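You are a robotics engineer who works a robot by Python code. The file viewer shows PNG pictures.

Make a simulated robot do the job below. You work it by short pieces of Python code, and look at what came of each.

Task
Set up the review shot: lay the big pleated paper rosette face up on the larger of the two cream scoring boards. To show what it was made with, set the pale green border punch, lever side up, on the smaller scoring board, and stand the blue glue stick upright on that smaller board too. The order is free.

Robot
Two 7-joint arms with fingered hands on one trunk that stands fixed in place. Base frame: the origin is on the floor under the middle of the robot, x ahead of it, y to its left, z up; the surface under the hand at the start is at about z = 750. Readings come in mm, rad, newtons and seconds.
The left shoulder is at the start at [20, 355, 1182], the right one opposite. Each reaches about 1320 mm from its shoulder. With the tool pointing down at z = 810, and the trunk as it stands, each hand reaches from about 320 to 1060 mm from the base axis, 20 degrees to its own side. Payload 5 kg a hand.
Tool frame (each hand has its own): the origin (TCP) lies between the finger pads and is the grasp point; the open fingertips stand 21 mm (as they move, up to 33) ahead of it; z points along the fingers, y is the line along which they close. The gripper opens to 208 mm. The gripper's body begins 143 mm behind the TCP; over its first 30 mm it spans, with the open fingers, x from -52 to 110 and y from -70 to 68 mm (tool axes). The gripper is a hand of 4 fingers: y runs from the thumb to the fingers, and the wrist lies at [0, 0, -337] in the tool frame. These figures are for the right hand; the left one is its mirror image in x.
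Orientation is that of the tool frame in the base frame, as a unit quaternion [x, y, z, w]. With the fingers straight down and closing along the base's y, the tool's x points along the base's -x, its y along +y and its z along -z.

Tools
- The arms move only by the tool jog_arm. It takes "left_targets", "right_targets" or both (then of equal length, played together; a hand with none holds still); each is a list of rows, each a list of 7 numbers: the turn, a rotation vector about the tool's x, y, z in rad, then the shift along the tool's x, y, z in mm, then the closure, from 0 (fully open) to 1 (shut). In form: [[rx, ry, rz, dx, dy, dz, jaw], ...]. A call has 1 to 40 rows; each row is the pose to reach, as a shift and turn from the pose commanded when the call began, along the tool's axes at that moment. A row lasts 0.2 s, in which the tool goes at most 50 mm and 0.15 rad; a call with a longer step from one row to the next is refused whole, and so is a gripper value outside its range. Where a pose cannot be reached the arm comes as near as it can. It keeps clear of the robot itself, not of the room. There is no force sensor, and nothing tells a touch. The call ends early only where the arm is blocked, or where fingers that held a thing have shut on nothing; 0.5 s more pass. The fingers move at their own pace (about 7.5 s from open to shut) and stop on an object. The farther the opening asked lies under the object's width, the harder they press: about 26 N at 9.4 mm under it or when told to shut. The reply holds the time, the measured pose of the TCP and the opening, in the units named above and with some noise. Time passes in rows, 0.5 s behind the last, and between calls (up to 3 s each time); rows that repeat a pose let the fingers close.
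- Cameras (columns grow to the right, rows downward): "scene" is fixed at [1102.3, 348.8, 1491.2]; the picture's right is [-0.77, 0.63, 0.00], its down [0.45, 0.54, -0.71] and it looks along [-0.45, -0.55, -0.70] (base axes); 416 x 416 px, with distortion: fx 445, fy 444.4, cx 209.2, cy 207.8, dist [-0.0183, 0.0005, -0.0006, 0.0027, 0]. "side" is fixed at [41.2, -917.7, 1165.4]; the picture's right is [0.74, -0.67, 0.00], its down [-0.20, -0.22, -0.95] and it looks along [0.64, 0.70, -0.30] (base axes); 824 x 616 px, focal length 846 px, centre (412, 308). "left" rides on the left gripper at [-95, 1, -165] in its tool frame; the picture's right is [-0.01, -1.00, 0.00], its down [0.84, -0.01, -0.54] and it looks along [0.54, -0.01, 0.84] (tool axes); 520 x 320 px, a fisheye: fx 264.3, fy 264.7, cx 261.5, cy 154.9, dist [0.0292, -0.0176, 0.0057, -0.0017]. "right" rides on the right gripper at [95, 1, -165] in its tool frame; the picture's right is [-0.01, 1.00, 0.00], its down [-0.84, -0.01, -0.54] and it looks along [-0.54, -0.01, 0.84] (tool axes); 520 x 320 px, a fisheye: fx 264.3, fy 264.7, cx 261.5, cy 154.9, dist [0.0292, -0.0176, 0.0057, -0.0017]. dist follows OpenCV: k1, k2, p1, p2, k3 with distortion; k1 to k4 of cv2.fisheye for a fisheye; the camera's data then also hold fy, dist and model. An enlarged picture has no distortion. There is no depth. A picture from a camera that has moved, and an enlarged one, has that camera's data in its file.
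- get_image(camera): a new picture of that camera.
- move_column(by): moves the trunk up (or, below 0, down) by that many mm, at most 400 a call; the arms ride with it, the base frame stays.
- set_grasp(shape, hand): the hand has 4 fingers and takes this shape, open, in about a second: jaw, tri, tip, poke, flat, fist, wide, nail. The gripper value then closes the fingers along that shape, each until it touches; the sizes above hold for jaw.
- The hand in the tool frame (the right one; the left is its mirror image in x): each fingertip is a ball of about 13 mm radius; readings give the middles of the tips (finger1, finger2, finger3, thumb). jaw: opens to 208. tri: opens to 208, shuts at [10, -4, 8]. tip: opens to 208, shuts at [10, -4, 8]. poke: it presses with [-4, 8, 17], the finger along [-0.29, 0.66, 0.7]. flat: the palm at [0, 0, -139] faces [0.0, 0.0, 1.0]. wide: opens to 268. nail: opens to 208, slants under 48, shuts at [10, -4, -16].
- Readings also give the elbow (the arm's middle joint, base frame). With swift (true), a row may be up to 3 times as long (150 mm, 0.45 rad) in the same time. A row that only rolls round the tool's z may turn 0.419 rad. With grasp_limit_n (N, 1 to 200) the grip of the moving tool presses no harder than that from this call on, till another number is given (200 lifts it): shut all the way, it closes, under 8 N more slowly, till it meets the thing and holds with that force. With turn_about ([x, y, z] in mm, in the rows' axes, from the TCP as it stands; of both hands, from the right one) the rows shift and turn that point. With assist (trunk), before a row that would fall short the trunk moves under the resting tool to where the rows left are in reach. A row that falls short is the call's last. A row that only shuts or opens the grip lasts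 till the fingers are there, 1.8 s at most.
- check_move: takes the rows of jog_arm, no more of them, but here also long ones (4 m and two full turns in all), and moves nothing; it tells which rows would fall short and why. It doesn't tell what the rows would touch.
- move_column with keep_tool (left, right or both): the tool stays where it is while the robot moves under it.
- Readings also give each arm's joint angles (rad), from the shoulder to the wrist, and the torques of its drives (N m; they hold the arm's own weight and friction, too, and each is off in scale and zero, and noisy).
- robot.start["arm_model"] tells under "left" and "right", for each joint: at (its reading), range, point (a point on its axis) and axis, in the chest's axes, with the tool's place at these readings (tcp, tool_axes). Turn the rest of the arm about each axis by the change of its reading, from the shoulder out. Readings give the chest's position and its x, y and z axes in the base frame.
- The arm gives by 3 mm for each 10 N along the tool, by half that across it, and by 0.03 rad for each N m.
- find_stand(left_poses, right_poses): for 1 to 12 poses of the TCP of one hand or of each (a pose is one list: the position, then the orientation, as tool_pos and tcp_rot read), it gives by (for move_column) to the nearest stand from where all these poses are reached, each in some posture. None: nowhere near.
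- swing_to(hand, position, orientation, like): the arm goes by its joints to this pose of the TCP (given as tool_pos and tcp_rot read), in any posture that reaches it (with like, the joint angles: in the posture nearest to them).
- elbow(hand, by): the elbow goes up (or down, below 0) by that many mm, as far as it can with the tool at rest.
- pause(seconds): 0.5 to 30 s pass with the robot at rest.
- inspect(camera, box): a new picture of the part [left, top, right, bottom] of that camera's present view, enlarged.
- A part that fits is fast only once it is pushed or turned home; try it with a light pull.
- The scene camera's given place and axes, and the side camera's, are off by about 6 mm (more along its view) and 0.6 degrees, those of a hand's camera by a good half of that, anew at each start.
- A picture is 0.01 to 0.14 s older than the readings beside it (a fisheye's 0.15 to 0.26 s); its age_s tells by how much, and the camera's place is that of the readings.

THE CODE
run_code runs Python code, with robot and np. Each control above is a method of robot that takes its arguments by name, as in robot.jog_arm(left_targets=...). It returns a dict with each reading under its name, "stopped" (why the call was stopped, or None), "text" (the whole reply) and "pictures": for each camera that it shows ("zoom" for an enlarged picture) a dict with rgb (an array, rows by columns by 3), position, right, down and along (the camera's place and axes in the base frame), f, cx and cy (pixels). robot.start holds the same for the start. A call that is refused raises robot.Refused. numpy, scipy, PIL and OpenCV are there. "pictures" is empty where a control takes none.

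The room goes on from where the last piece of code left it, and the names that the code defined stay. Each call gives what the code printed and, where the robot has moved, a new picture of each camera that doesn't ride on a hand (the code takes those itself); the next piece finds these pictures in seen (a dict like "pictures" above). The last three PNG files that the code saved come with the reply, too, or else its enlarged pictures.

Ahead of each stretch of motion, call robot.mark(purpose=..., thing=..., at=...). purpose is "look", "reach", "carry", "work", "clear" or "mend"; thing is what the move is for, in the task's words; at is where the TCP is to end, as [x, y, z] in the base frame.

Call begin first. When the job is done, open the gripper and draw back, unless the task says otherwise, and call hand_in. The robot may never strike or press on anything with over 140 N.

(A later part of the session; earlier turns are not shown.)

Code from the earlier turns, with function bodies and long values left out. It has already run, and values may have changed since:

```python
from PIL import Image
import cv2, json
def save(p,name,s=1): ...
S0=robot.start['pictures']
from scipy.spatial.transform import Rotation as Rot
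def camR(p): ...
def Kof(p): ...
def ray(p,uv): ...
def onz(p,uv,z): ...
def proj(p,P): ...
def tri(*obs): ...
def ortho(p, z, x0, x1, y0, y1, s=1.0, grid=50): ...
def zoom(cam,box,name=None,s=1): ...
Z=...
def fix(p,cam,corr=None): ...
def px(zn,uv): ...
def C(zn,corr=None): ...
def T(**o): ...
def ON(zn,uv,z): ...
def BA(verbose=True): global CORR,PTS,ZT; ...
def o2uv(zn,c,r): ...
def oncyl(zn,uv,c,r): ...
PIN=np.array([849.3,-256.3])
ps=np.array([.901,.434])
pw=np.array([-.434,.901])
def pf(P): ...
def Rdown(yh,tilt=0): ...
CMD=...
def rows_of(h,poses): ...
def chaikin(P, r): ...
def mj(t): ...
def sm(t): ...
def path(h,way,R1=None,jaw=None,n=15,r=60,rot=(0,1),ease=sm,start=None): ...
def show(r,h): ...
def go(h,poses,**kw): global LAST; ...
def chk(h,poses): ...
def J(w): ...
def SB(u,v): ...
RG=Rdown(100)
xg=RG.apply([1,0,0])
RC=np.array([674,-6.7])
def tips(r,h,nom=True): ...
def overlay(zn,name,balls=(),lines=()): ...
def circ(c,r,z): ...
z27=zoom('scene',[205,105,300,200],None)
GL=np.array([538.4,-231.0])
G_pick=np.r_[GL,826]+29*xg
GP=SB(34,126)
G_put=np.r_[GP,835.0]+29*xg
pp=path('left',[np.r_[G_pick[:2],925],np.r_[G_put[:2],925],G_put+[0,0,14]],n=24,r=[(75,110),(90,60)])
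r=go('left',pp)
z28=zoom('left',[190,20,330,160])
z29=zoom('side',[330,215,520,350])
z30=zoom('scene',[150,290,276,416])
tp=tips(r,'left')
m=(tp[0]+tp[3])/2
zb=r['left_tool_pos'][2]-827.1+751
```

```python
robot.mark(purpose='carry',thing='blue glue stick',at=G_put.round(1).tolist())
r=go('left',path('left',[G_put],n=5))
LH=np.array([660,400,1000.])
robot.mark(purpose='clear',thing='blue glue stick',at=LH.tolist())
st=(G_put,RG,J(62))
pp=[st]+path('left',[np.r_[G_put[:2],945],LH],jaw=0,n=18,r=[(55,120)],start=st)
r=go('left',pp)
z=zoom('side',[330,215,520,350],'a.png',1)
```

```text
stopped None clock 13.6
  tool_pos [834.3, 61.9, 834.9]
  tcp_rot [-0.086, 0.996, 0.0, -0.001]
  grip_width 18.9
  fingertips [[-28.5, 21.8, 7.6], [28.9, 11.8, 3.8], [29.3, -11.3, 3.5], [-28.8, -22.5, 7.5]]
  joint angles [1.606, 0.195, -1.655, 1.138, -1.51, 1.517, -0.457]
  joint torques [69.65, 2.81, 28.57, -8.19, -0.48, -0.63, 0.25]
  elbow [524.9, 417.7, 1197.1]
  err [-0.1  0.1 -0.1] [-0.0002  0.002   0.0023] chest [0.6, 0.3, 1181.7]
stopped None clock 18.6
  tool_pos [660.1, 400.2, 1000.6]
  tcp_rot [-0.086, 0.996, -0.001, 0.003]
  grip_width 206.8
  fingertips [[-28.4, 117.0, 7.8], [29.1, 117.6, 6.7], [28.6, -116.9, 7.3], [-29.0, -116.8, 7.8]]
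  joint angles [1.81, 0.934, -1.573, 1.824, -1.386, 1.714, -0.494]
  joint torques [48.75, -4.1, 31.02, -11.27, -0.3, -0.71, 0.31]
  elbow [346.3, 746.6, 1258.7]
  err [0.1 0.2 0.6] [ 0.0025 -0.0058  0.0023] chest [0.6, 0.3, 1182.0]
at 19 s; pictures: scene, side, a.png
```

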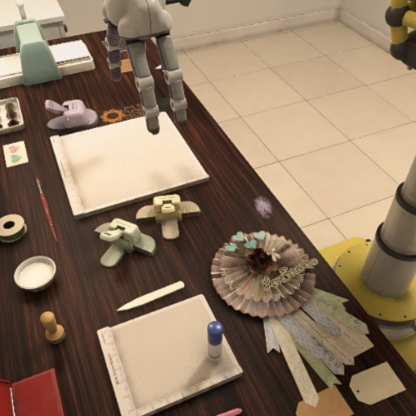

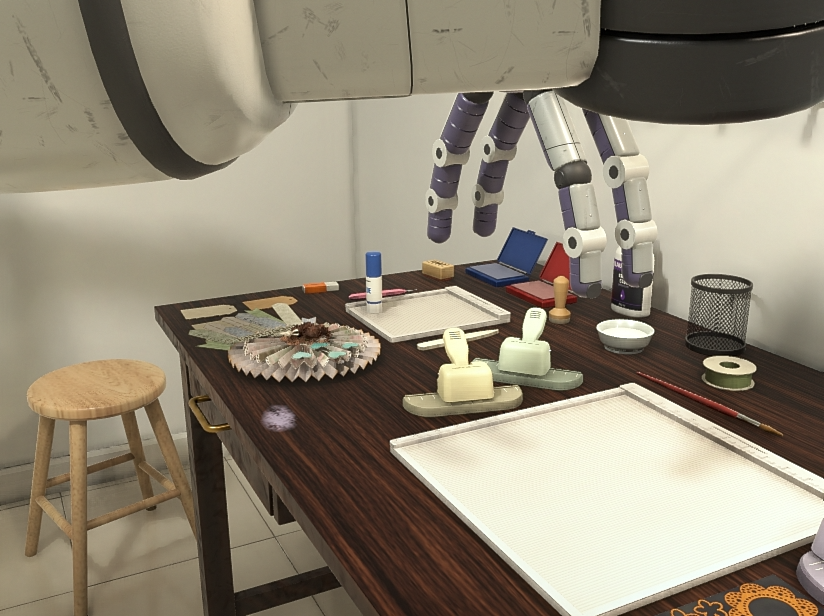

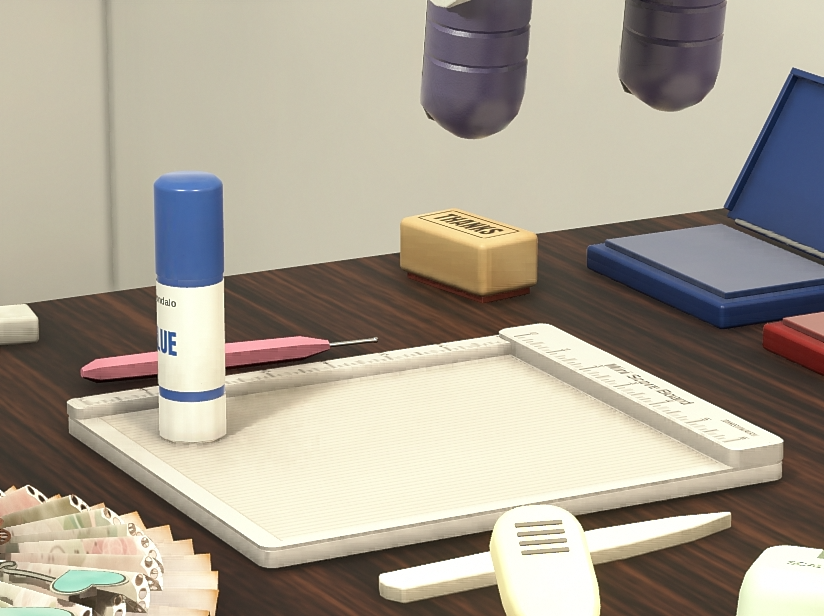

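```python
PINc=PIN+0.5*pw
RP1=Rdown(115.7,-5);RP2=Rdown(74.5,-5);off=np.array([29,0,8.])
P_pick=np.r_[PINc-9*ps,783.5]-RP1.apply(off)
P_put=np.r_[SB(106-9,83),783.5+8.2]-RP2.apply(off)
print(P_pick,P_put)
t=robot.check_move(right_targets=rows_of('right',[(P_pick+[0,0,70],RP1,.5),(P_pick,RP1,.5),(P_pick+[0,0,60],RP1,.5),(P_put+[0,0,50],RP2,.5),(P_put,RP2,.5),(P_put+[0,0,120],RP2,.5),(np.r_[RC,900],Rdown(140),0),(np.r_[RC,773],Rdown(140),0),(np.r_[650,-250,900],Rdown(200),0),(np.r_[730,-470,782],Rdown(260),0)]))['text'];print(t)
if t.startswith('every'):
    robot.mark(purpose='reach',thing='pale green border punch',at=P_pick.round(1).tolist())
    pp=path('right',[P_pick+[0,0,125],P_pick+[0,0,65]],RP1,J(92),n=18,r=[(150,50)])
    r=go('right',pp)
    z31=zoom('right',[160,10,360,200]);Z['z31']=(z31,2,'right')
    z32=zoom('side',[420,230,620,400]);Z['z32']=(z32,1.5,'side')
    tp=tips(r,'right')
    fence=np.array([[820.1,-191.1,763.4],[881.8,-319.1,763.3]]);slot=np.array([[846.5,-245.9,799.7],[838.4,-250,800.1],[847.1,-268.8,799.9],[855.6,-265.1,799.5]])
    for zn,nm in(('z31','o1.png'),('z32','o2.png')):
        overlay(zn,nm,list(tp)+list(tp-[0,0,65]),[fence,slot])
```

```text
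[ 866.37752409 -247.52960949  793.99707412] [939.32905548   0.98890873 802.19707412]
right hand would fall short: row 10 (row 10: joint 3, 7 at its end (1 is at the shoulder); short by 131.0 mm and 2.635 rad; another posture of the arm reaches the last pose; with assist the robot looks for a place from which the rows are in reach)
right fingertips at the last pose, as now bent (base frame): [[738.0, -589.0, 773.0], [681.0, -578.0, 773.0], [722.0, -350.0, 773.0], [779.0, -359.0, 774.0]]
at 19 s; pictures: scene, side
```

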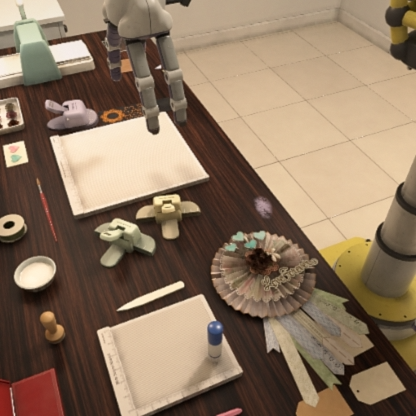

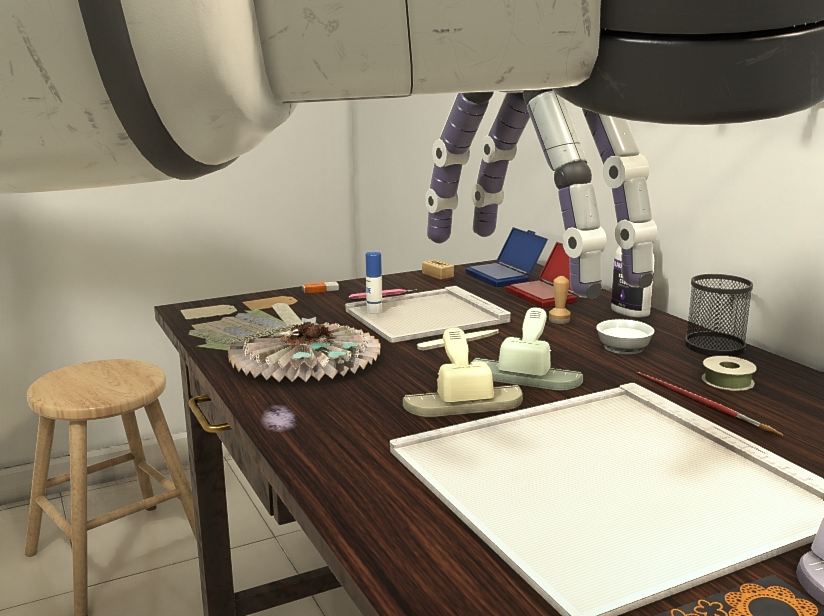

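```python
robot.mark(purpose='reach',thing='pale green border punch',at=P_pick.round(1).tolist())
pp=path('right',[P_pick+[0,0,125],P_pick+[0,0,65]],RP1,J(92),n=18,r=[(150,50)])
r=go('right',pp)
z31=zoom('right',[160,10,360,200]);Z['z31']=(z31,2,'right')
z32=zoom('side',[420,230,620,400]);Z['z32']=(z32,1.5,'side')
z33=zoom('scene',[70,160,190,280]);Z['z33']=(z33,2,'scene')
tp=tips(r,'right')
fence=np.array([[820.1,-191.1,763.4],[881.8,-319.1,763.3]]);slot=np.array([[846.5,-245.9,799.7],[838.4,-250,800.1],[847.1,-268.8,799.9],[855.6,-265.1,799.5]])
for zn,nm in(('z31','o1.png'),('z32','o2.png'),('z33','o3.png')):
    overlay(zn,nm,list(tp)+list(tp-[0,0,65]),[fence,slot])
```

```text
stopped None clock 22.6
  tool_pos [868.6, -247.2, 860.0]
  tcp_rot [-0.221, 0.974, 0.01, 0.042]
  grip_width 91.4
  fingertips [[28.9, 58.2, 9.1], [-28.7, 60.1, 9.4], [-28.9, -58.7, 8.7], [28.8, -57.8, 8.7]]
  joint angles [1.51, 0.499, -1.438, 1.299, -1.679, 1.574, 1.915]
  joint torques [88.55, 1.29, 32.58, 1.44, -0.48, -0.51, -0.18]
  elbow [483.5, -566.6, 1159.4]
  err [2.2 0.3 1. ] [-0.0007  0.0009  0.0023] chest [0.5, 0.3, 1182.0]
at 23 s; pictures: scene, side, o1.png, o2.png, o3.png
```

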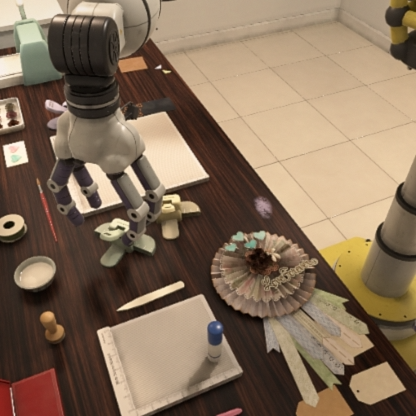

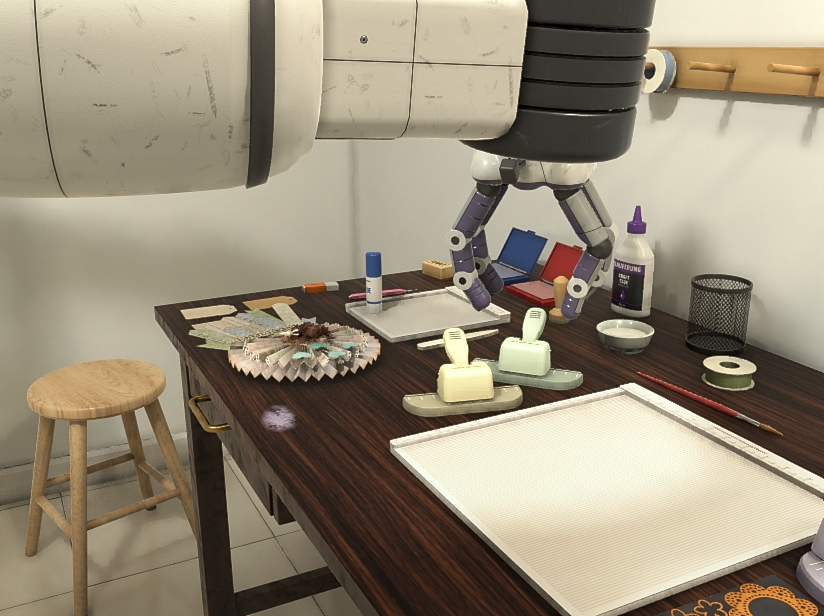

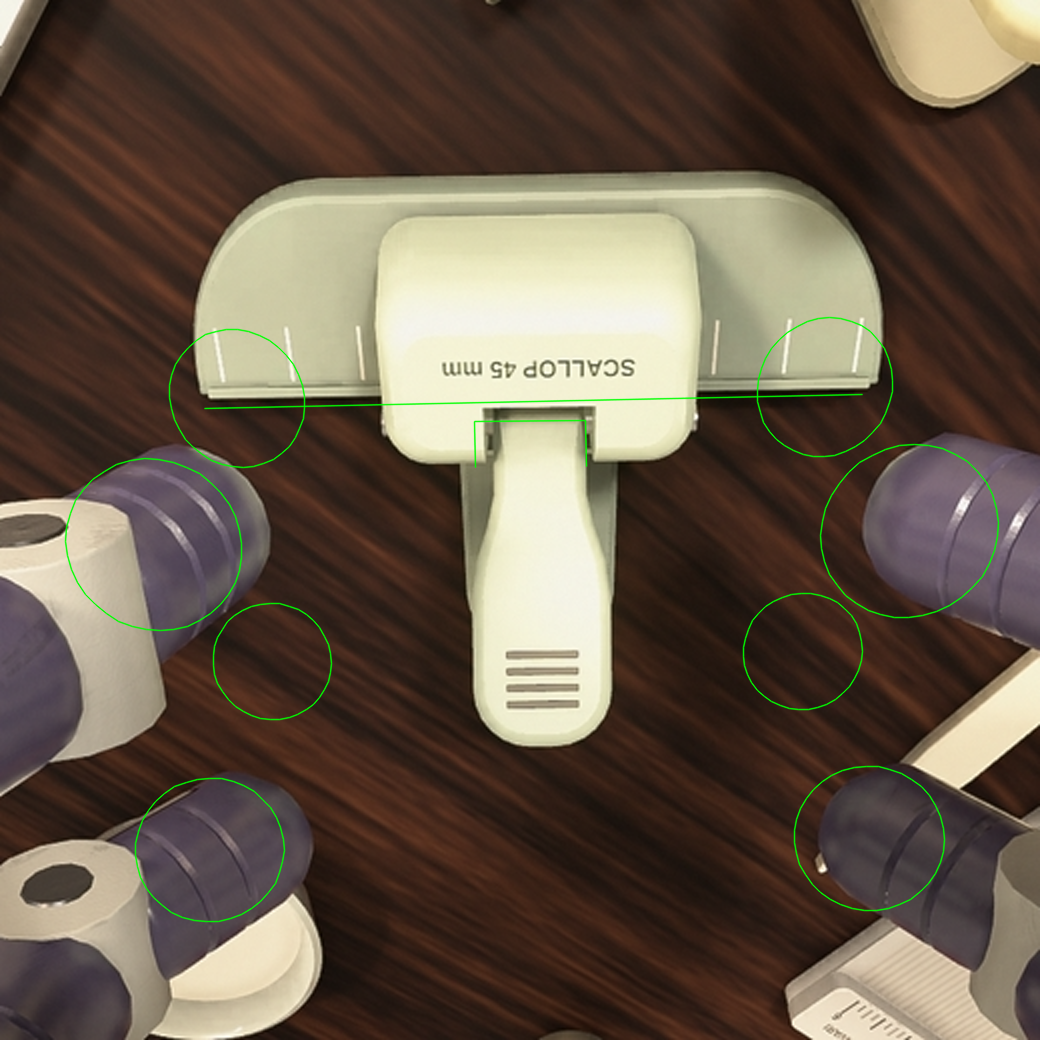

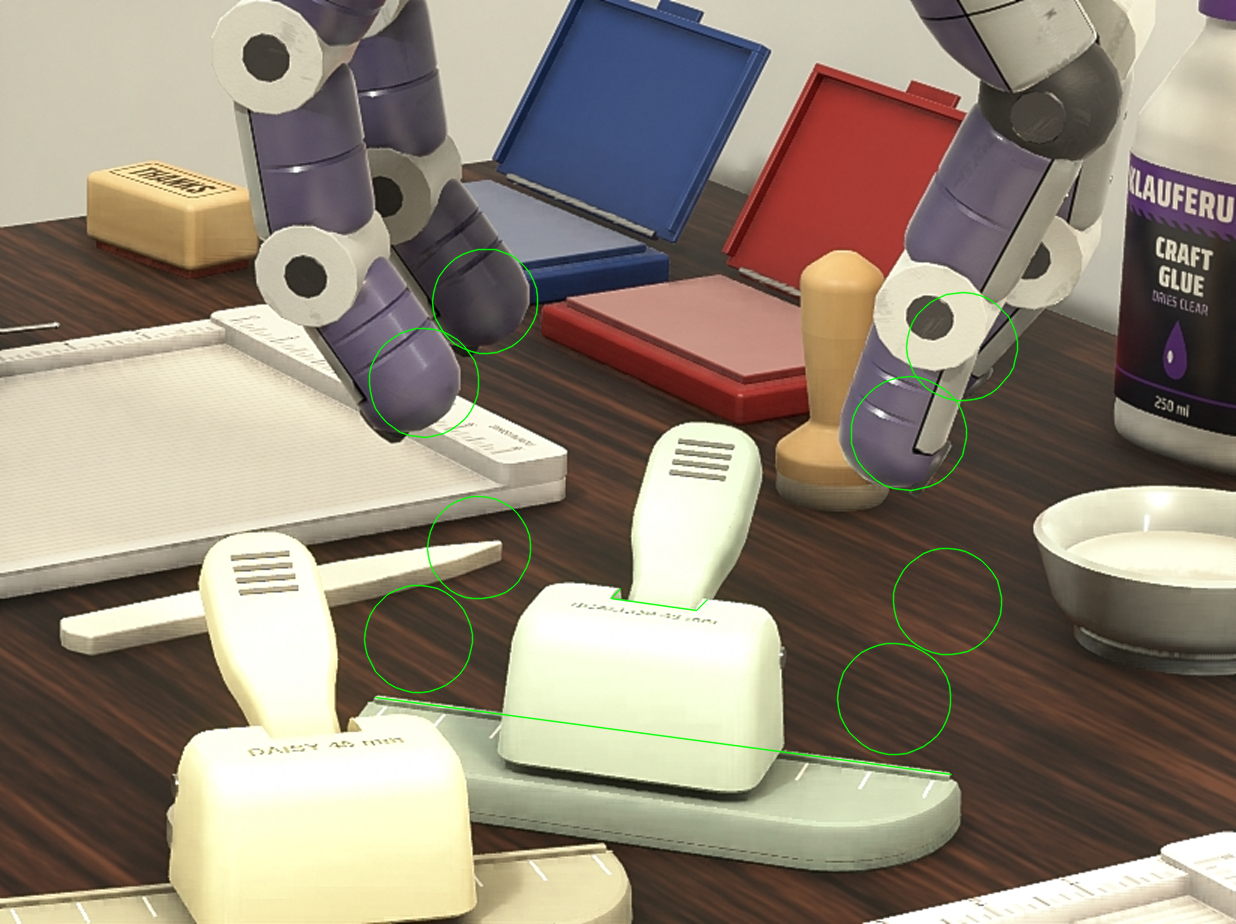

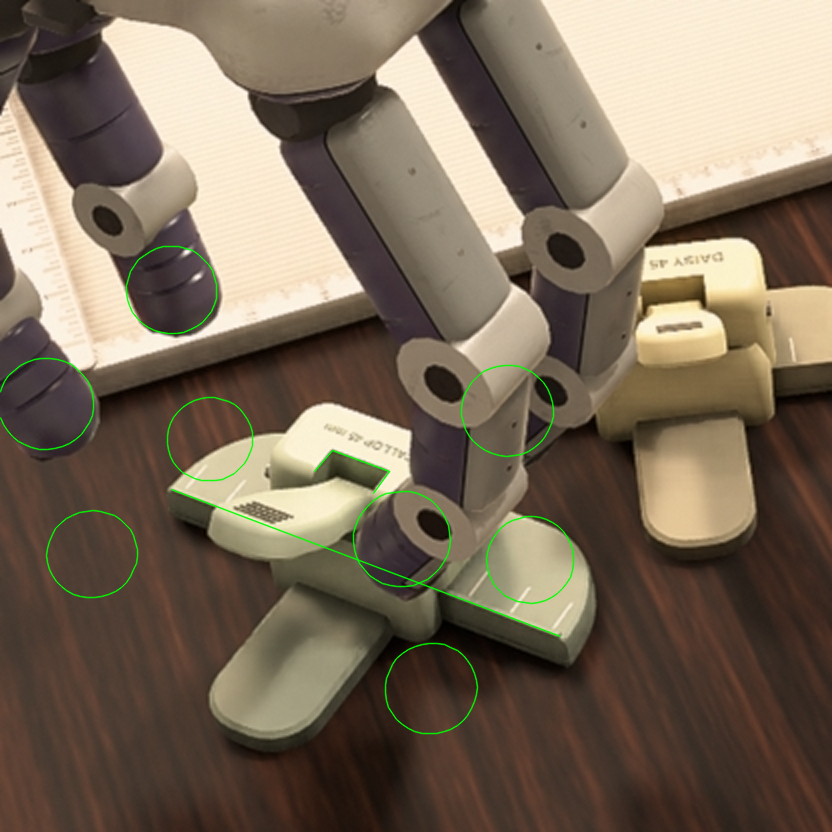

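```python
DR=np.r_[-2.5*pw,0]+[-2,0,-0.5]
P_pick2=P_pick+DR
robot.mark(purpose='reach',thing='pale green border punch',at=P_pick2.round(1).tolist())
pp=path('right',[P_pick2],RP1,J(78),n=6)+[(P_pick2,RP1,J(47))]
r=go('right',pp,grasp_limit_n=20);rpick=r
z34=zoom('right',[140,10,380,220],'a.png',2);Z['z34']=(z34,2,'right')
z=zoom('side',[420,260,620,410],'b.png',1.5)
z=zoom('scene',[70,170,190,290],'c.png',2)
```

```text
stopped None clock 25.7
  tool_pos [865.5, -250.7, 794.0]
  tcp_rot [-0.222, 0.974, 0.011, 0.042]
  grip_width 47.5
  fingertips [[27.7, 35.9, 10.0], [-29.5, 37.3, 8.4], [-28.9, -36.8, 8.4], [28.5, -36.0, 8.0]]
  joint angles [1.443, 0.504, -1.459, 1.299, -1.721, 1.504, 1.911]
  joint torques [88.71, 0.3, 31.78, 2.34, -0.57, -0.46, -0.47]
  elbow [482.5, -571.3, 1127.8]
  err [ 0.  -0.9  0.5] [-0.0027  0.0004  0.0005] chest [0.6, 0.3, 1182.0]
at 26 s; pictures: scene, side, a.png, b.png, c.png
```

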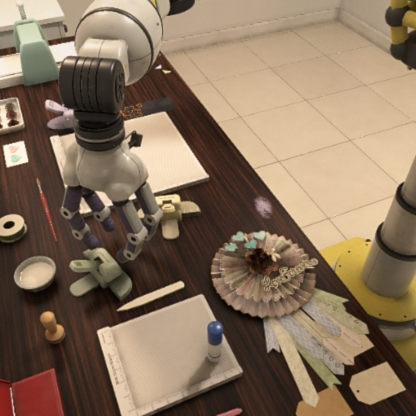

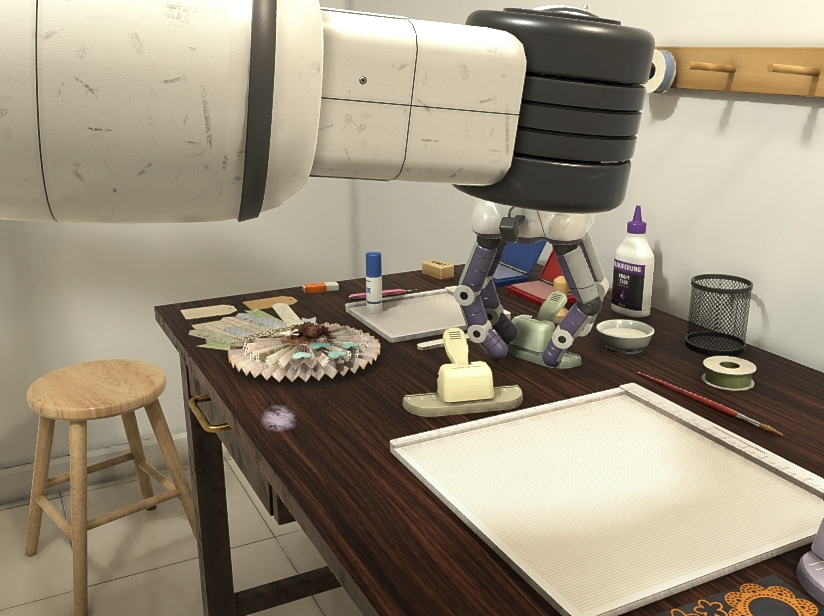

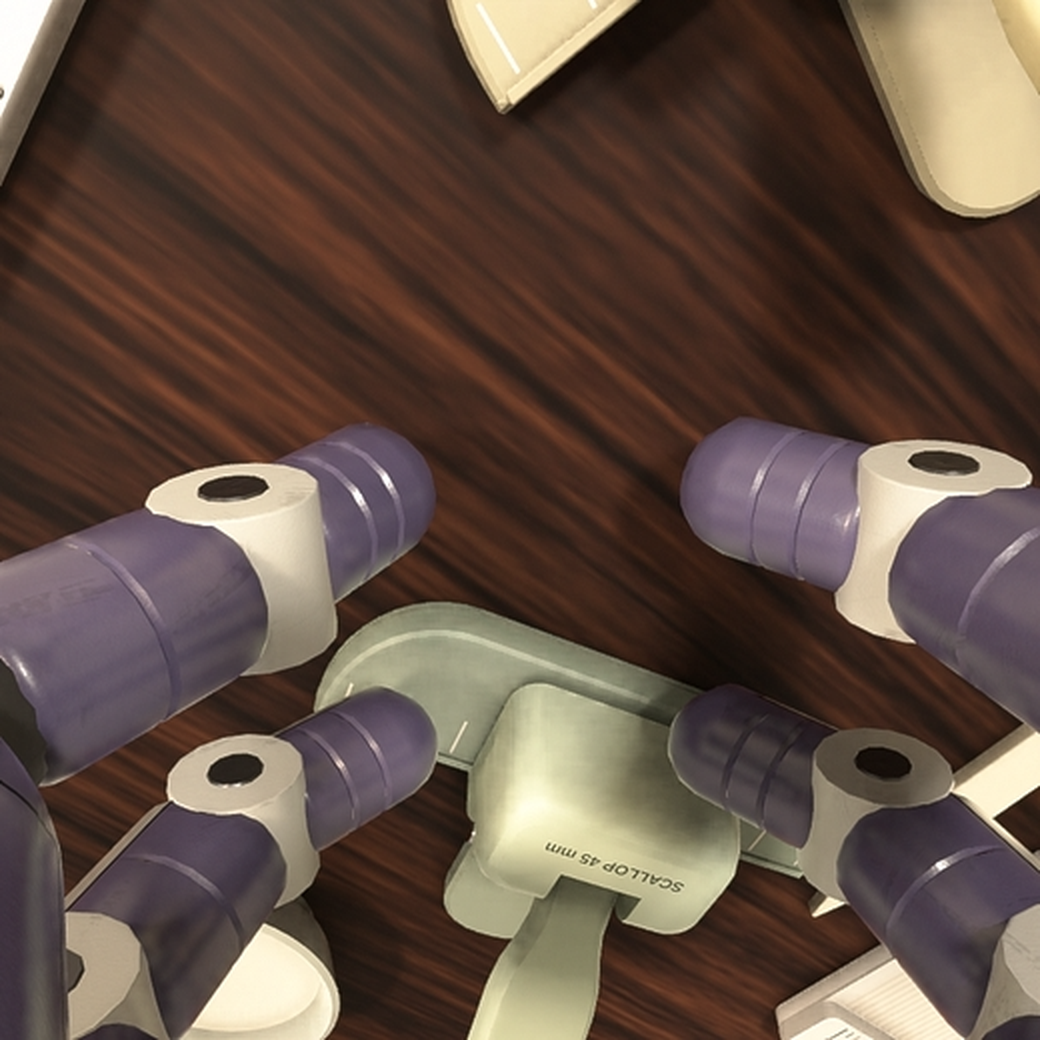

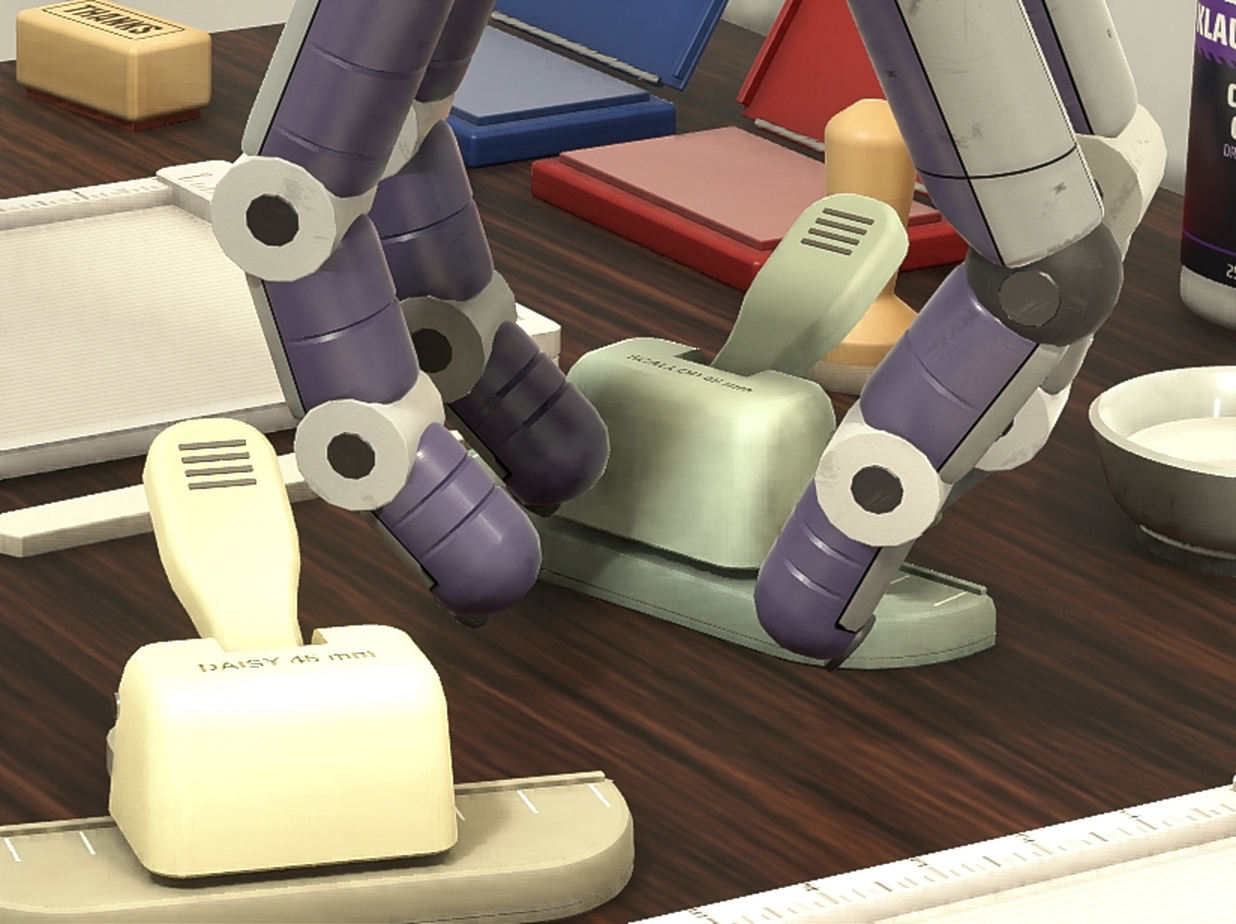

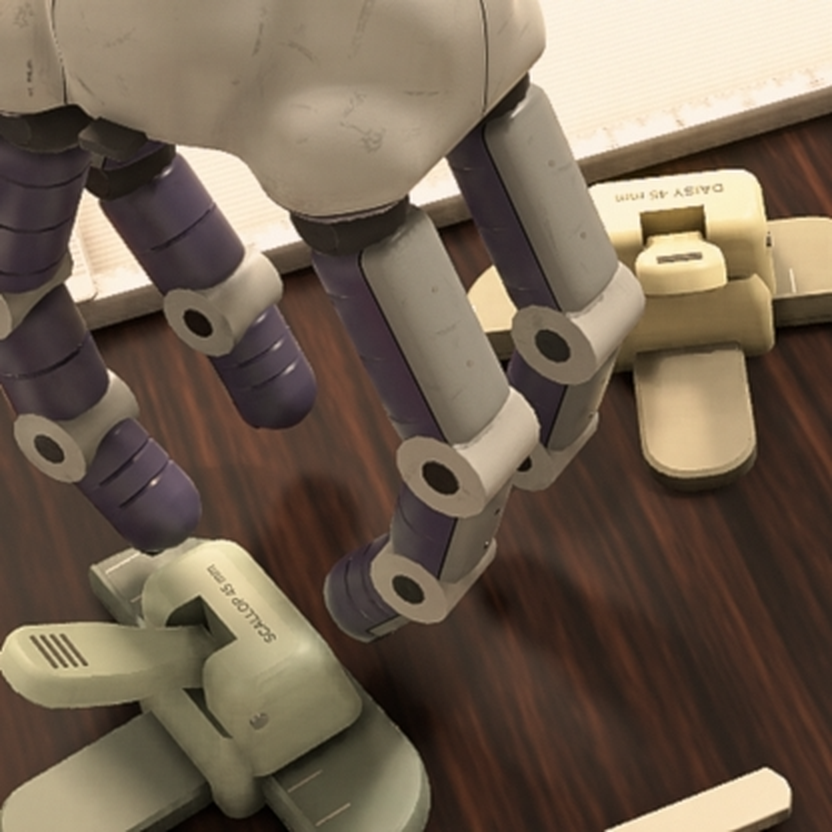

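```python
print(rpick['text'])
z35=zoom('scene',[5,225,165,365],'a.png',2.5);Z['z35']=(z35,2.5,'scene')
z36=zoom('side',[480,280,680,400],'b.png',1.5);Z['z36']=(z36,1.5,'side')
z37=zoom('scene',[62,238,140,308],'c.png',2.5);Z['z37']=(z37,2.5,'scene')
```

```text
clock: 25.7
left_tool_pos: [659.6, 400.3, 998.2]
left_tcp_rot: [-0.087, 0.996, 0.0, 0.0]
left_grip_width: 206.8
left_shape: jaw
left_fingertips: [[-28.4, 117.0, 7.8], [29.1, 117.6, 6.7], [28.6, -116.9, 7.3], [-29.0, -116.8, 7.8]]
left_joint angles: [1.812, 0.932, -1.574, 1.824, -1.386, 1.717, -0.492]
left_joint torques: [48.77, -3.9, 31.54, -10.56, -0.41, -0.6, 0.22]
left_elbow: [344.2, 741.3, 1260.8]
right_tool_pos: [865.5, -250.7, 794.0]
right_tcp_rot: [-0.222, 0.974, 0.011, 0.042]
right_grip_width: 47.5
right_shape: jaw
right_fingertips: [[27.7, 35.9, 10.0], [-29.5, 37.3, 8.4], [-28.9, -36.8, 8.4], [28.5, -36.0, 8.0]]
right_joint angles: [1.443, 0.504, -1.459, 1.299, -1.721, 1.504, 1.911]
right_joint torques: [88.71, 0.3, 31.78, 2.34, -0.57, -0.46, -0.47]
right_elbow: [482.5, -571.3, 1127.8]
right joints allow a turn about the tool's z of: [1.047, -4.887]
trunk travel left (down, up): [-560.0, 61.0]
chest position: [0.6, 0.3, 1182.0]
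chest axes: [[1.0, 0.0, -0.0013], [0.0, 1.0, 0.0], [0.0013, 0.0, 1.0]]
at 26 s; pictures: a.png, b.png, c.png
```

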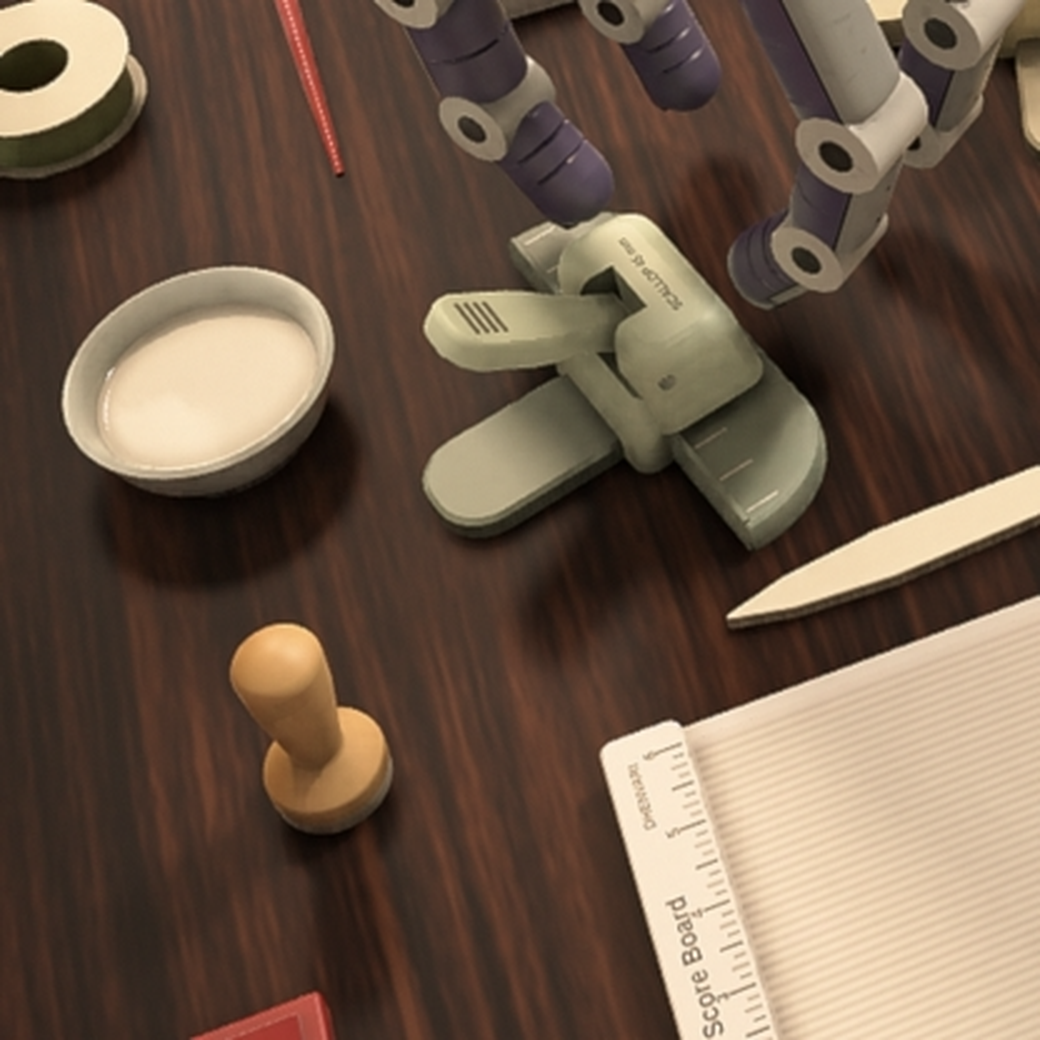

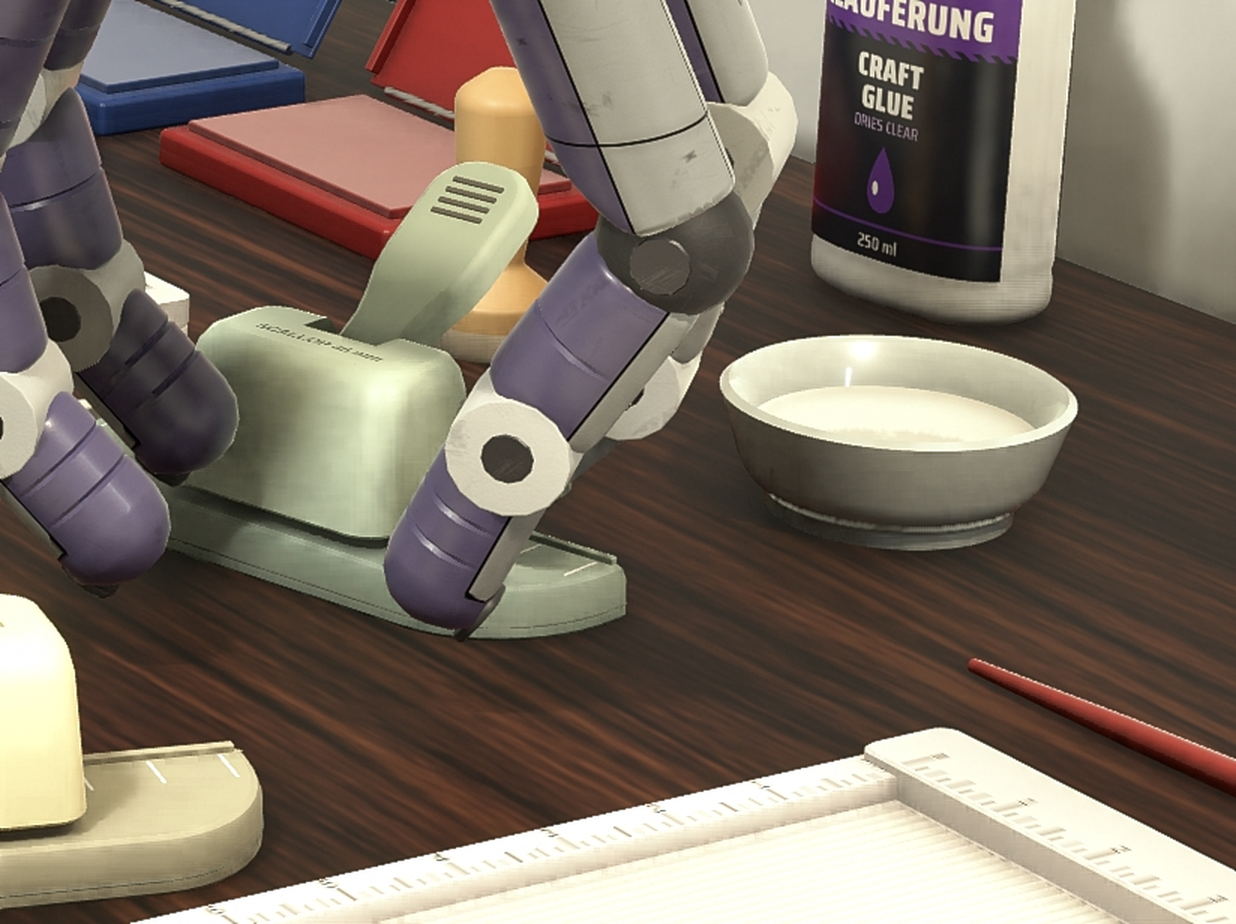

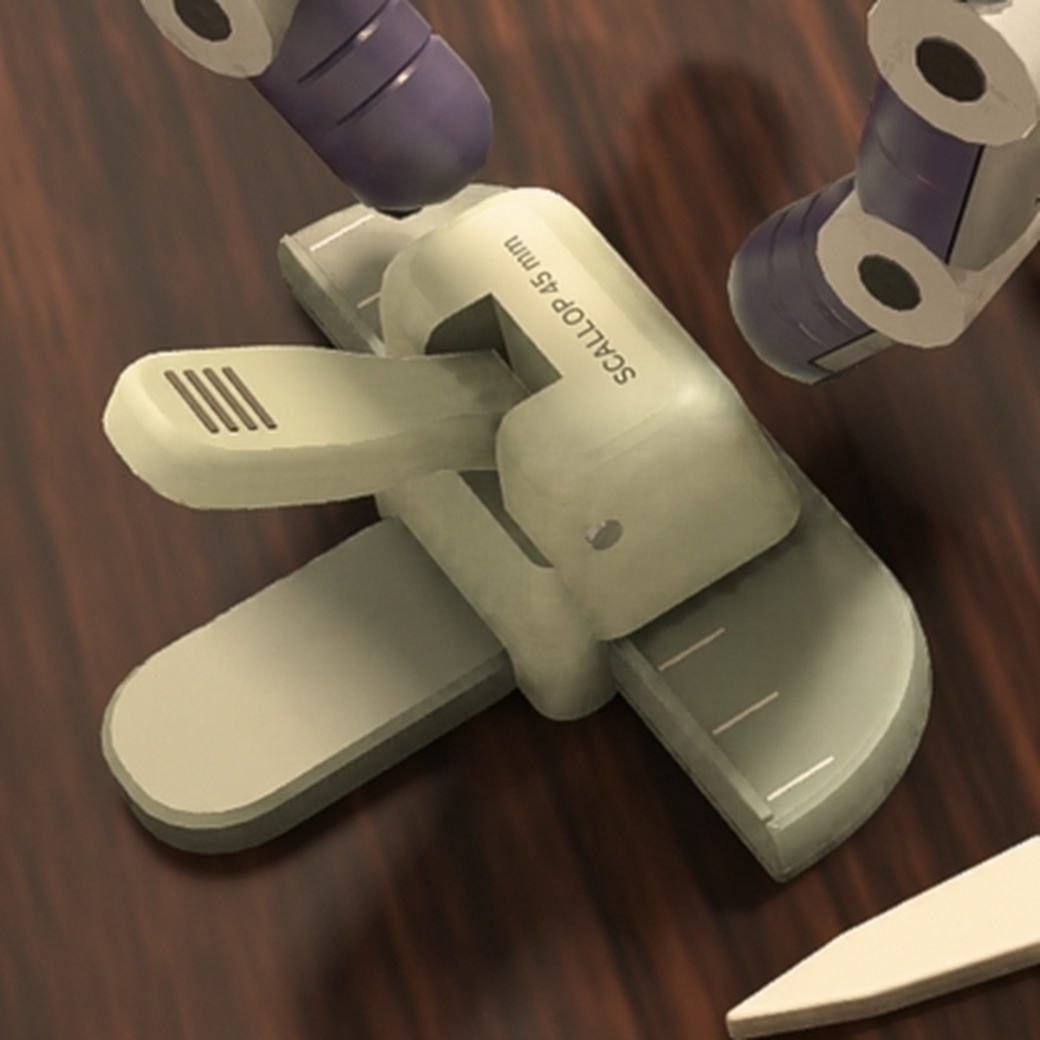

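```python
a=ON('z37',(833,757),762.3);b=ON('z37',(370,213),762.1)
print('marks',a,b)
fa=ON('z37',(767,818),763.4);fb=ON('z37',(284,238),763.3);print('fence',fa,fb,np.linalg.norm(fa-fb))
pw2=(fa-fb)[:2]/np.linalg.norm(fa-fb);ps2=np.array([pw2[1],-pw2[0]]);PIN2=(fa+fb)[:2]/2-2*ps2
print(PIN2,ps2,np.degrees(np.arctan2(ps2[1],ps2[0])),'moved',pf(np.r_[PIN2,0]))
print('slot',T(z37=(493,293),z34=(561,875)),T(z37=(563,378),z34=(640,899)))
print('bone tip',ON('z35',(727,616),755.8),PTS['bone_tip'].round(1),'brush',ON('z35',(340,174),752.3),PTS['brush_end'].round(1))
print('stamp',ON('z35',(329,775),751),T(z35=(278,655),z36=(500,68)),'bowl',ON('z35',(199,372),781),ON('z36',(900,392),781))
print(np.abs(seen['scene']['rgb'].astype(float)-S0['scene']['rgb'])[250:350,0:65].mean())
def pf2(P): return np.array([(P[:2]-PIN2)@ps2,(P[:2]-PIN2)@pw2,P[2]]).round(1)
for t_ in tips(rpick,'right'): print(pf2(t_-DR),pf(t_-DR))
print('shoulder dist',np.linalg.norm(PIN2-[20,-355]))
Image.fromarray(ortho(C('z31'),782,780,940,-340,-170,6,10)).save('o1.png')
Image.fromarray(ortho(fix(seen['scene'],'scene'),760,700,1150,-450,150,2,50)).save('o2.png')
```

```text
marks [ 913.7 -142.7  762.3] [ 916.3 -278.1  762.1]
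fence [ 927.  -139.   763.4] [ 929.7 -281.1  763.3] 142.12568381541743
[ 926.35036142 -210.08799454] [0.99981929 0.01899727] 1.088529148059248 moved [89.5  8.2  0. ]
slot (array([ 918.8, -220.5,  799.1]), [0.3, 0.3]) (array([ 918.7, -199.8,  799.1]), [0.4, 0.4])
bone tip [ 946.9 -119.2  755.8] [ 947.1 -119.   755.8] brush [ 958.7 -352.9  752.3] [ 958.  -353.6  752.3]
stamp [1059.8 -148.5  751. ] (array([1059.6, -143.1,  821.9]), [1.5, 1.5]) bowl [1032.6 -279.   781. ] [1025.4 -287.9  781. ]
10.537846153846154
[-99.9 -15.7 782.2] [ -7.9  35.6 782.2]
[-48.8   9.3 788.8] [ 49.   36.9 788.8]
[-18.5 -58.4 788.5] [ 48.3 -37.2 788.5]
[-70.9 -81.5 784. ] [ -8.9 -36.3 784. ]
shoulder dist 917.8618997320793
at 26 s; pictures: o1.png, o2.png
```

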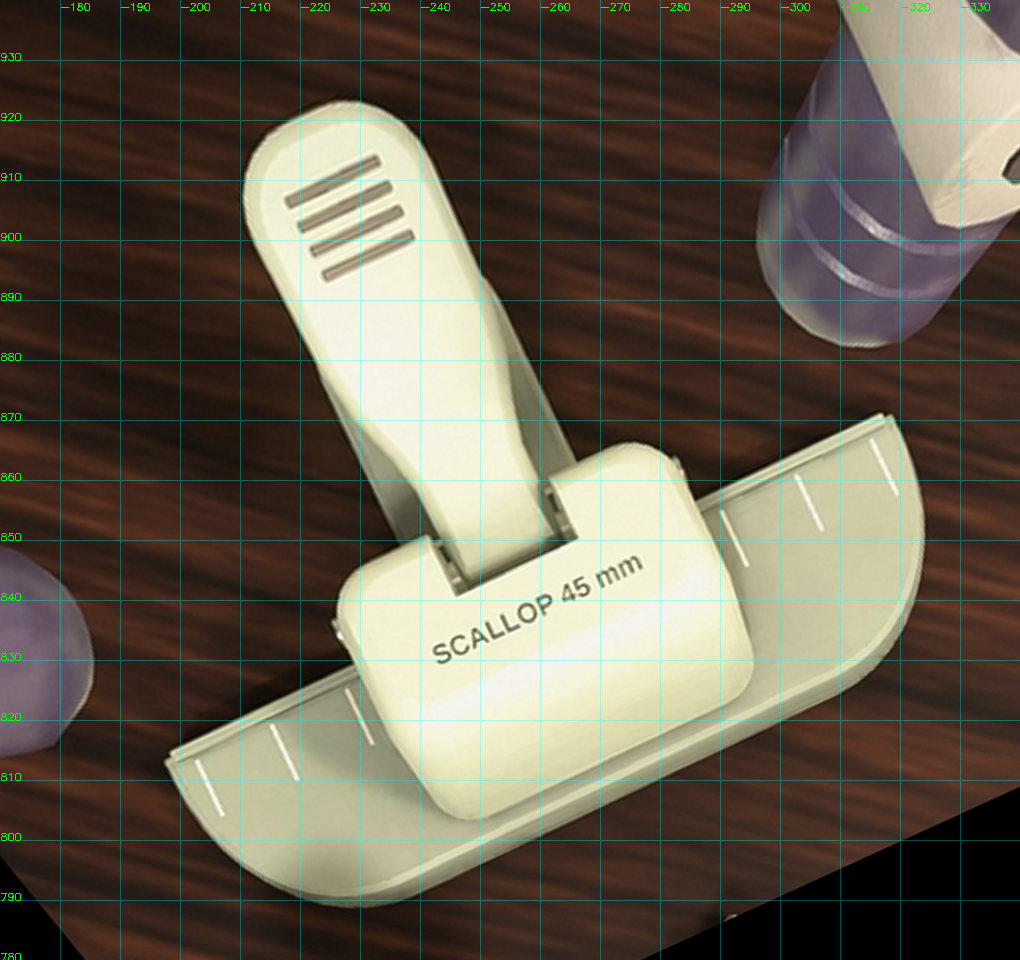

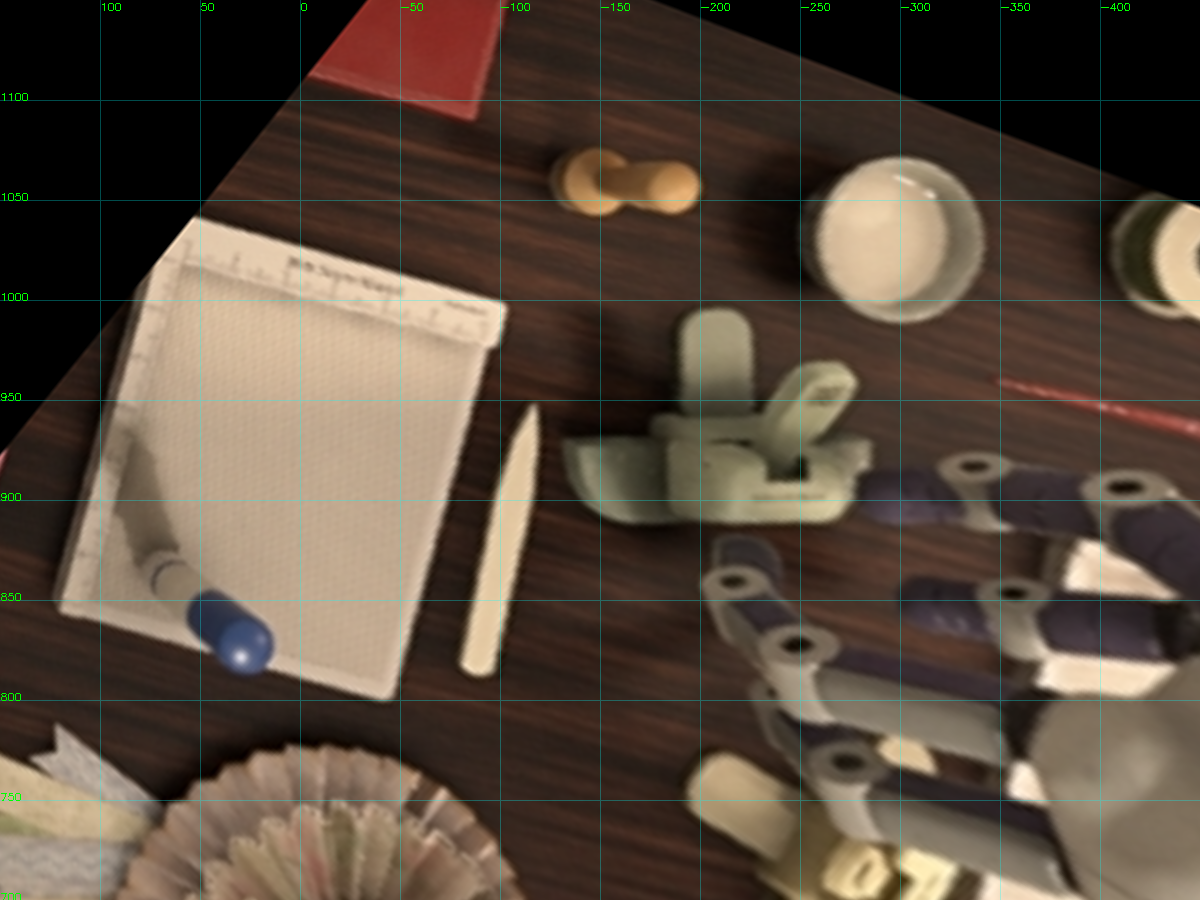

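```python
tp=tips(rpick,'right')
for zn,nm in(('z34','o1.png'),('z36','o2.png'),('z37','o3.png')): overlay(zn,nm,list(tp+np.r_[2.5*pw,0]))
RP3=Rdown(91.1);offF=np.array([-29,0,8.])
def PW2(s,w,z): return np.r_[PIN2+s*ps2+w*pw2,z]+DR
m0=CMD['right'][0]+CMD['right'][1].apply(offF);print(pf2(m0-DR))
pp=path('right',[PW2(-44,0,789),PW2(-10,0,785)],RP3,J(88),n=12,r=[(15,20)],rot=(0.05,.8),start=(m0,CMD['right'][1],0))
pp=[(p-R.apply(offF),R,j) for p,R,j in pp]
def dbox(q): # distance from ball surface to housing+block footprint
    dx=max(-31+7-q[0],q[0]-(15-7),0);dy=max(abs(q[1])-(30-7),0);return round(np.hypot(dx,dy)-7-13,1)
for k,(p,R,j) in enumerate(pp):
    w=min(88,47+28*.2*(k+1))/2+13
    q=[pf2(p+R.apply([-29,s*w,8])-DR) for s in(1,-1)];print(k,q,[dbox(x) for x in q])
```

```text
[-33.8 -24.  788.6]
0 [array([-50.4,  12.7, 788.6]), array([-17.9, -58.8, 788.6])] [np.float64(6.4), np.float64(15.8)]
1 [array([-51.7,  18.2, 788.7]), array([-18.8, -59.3, 788.6])] [np.float64(7.7), np.float64(16.3)]
2 [array([-52.5,  25.4, 788.8]), array([-21.3, -58.8, 788.6])] [np.float64(8.6), np.float64(15.8)]
3 [array([-52.6,  33.8, 789. ]), array([-25.1, -57.5, 788.6])] [np.float64(10.6), np.float64(14.5)]
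4 [array([-50.2,  43.2, 788.9]), array([-28. , -55.3, 788.4])] [np.float64(13.1), np.float64(12.5)]
5 [array([-43. ,  51. , 788.2]), array([-26.9, -54.4, 787.8])] [np.float64(13.8), np.float64(11.5)]
6 [array([-33.8,  55.6, 787.4]), array([-24. , -56.1, 787.1])] [np.float64(14.0), np.float64(13.1)]
7 [array([-25.1,  57. , 786.6]), array([-21. , -57. , 786.5])] [np.float64(14.0), np.float64(14.0)]
8 [array([-18.2,  57. , 785.9]), array([-17.5, -57. , 785.9])] [np.float64(14.0), np.float64(14.0)]
9 [array([-13.7,  57. , 785.4]), array([-13.7, -57. , 785.4])] [np.float64(14.0), np.float64(14.0)]
10 [array([-11. ,  57. , 785.1]), array([-11. , -57. , 785.1])] [np.float64(14.0), np.float64(14.0)]
11 [array([-10.,  57., 785.]), array([-10., -57., 785.])] [np.float64(14.0), np.float64(14.0)]
at 26 s; pictures: o1.png, o2.png, o3.png
```

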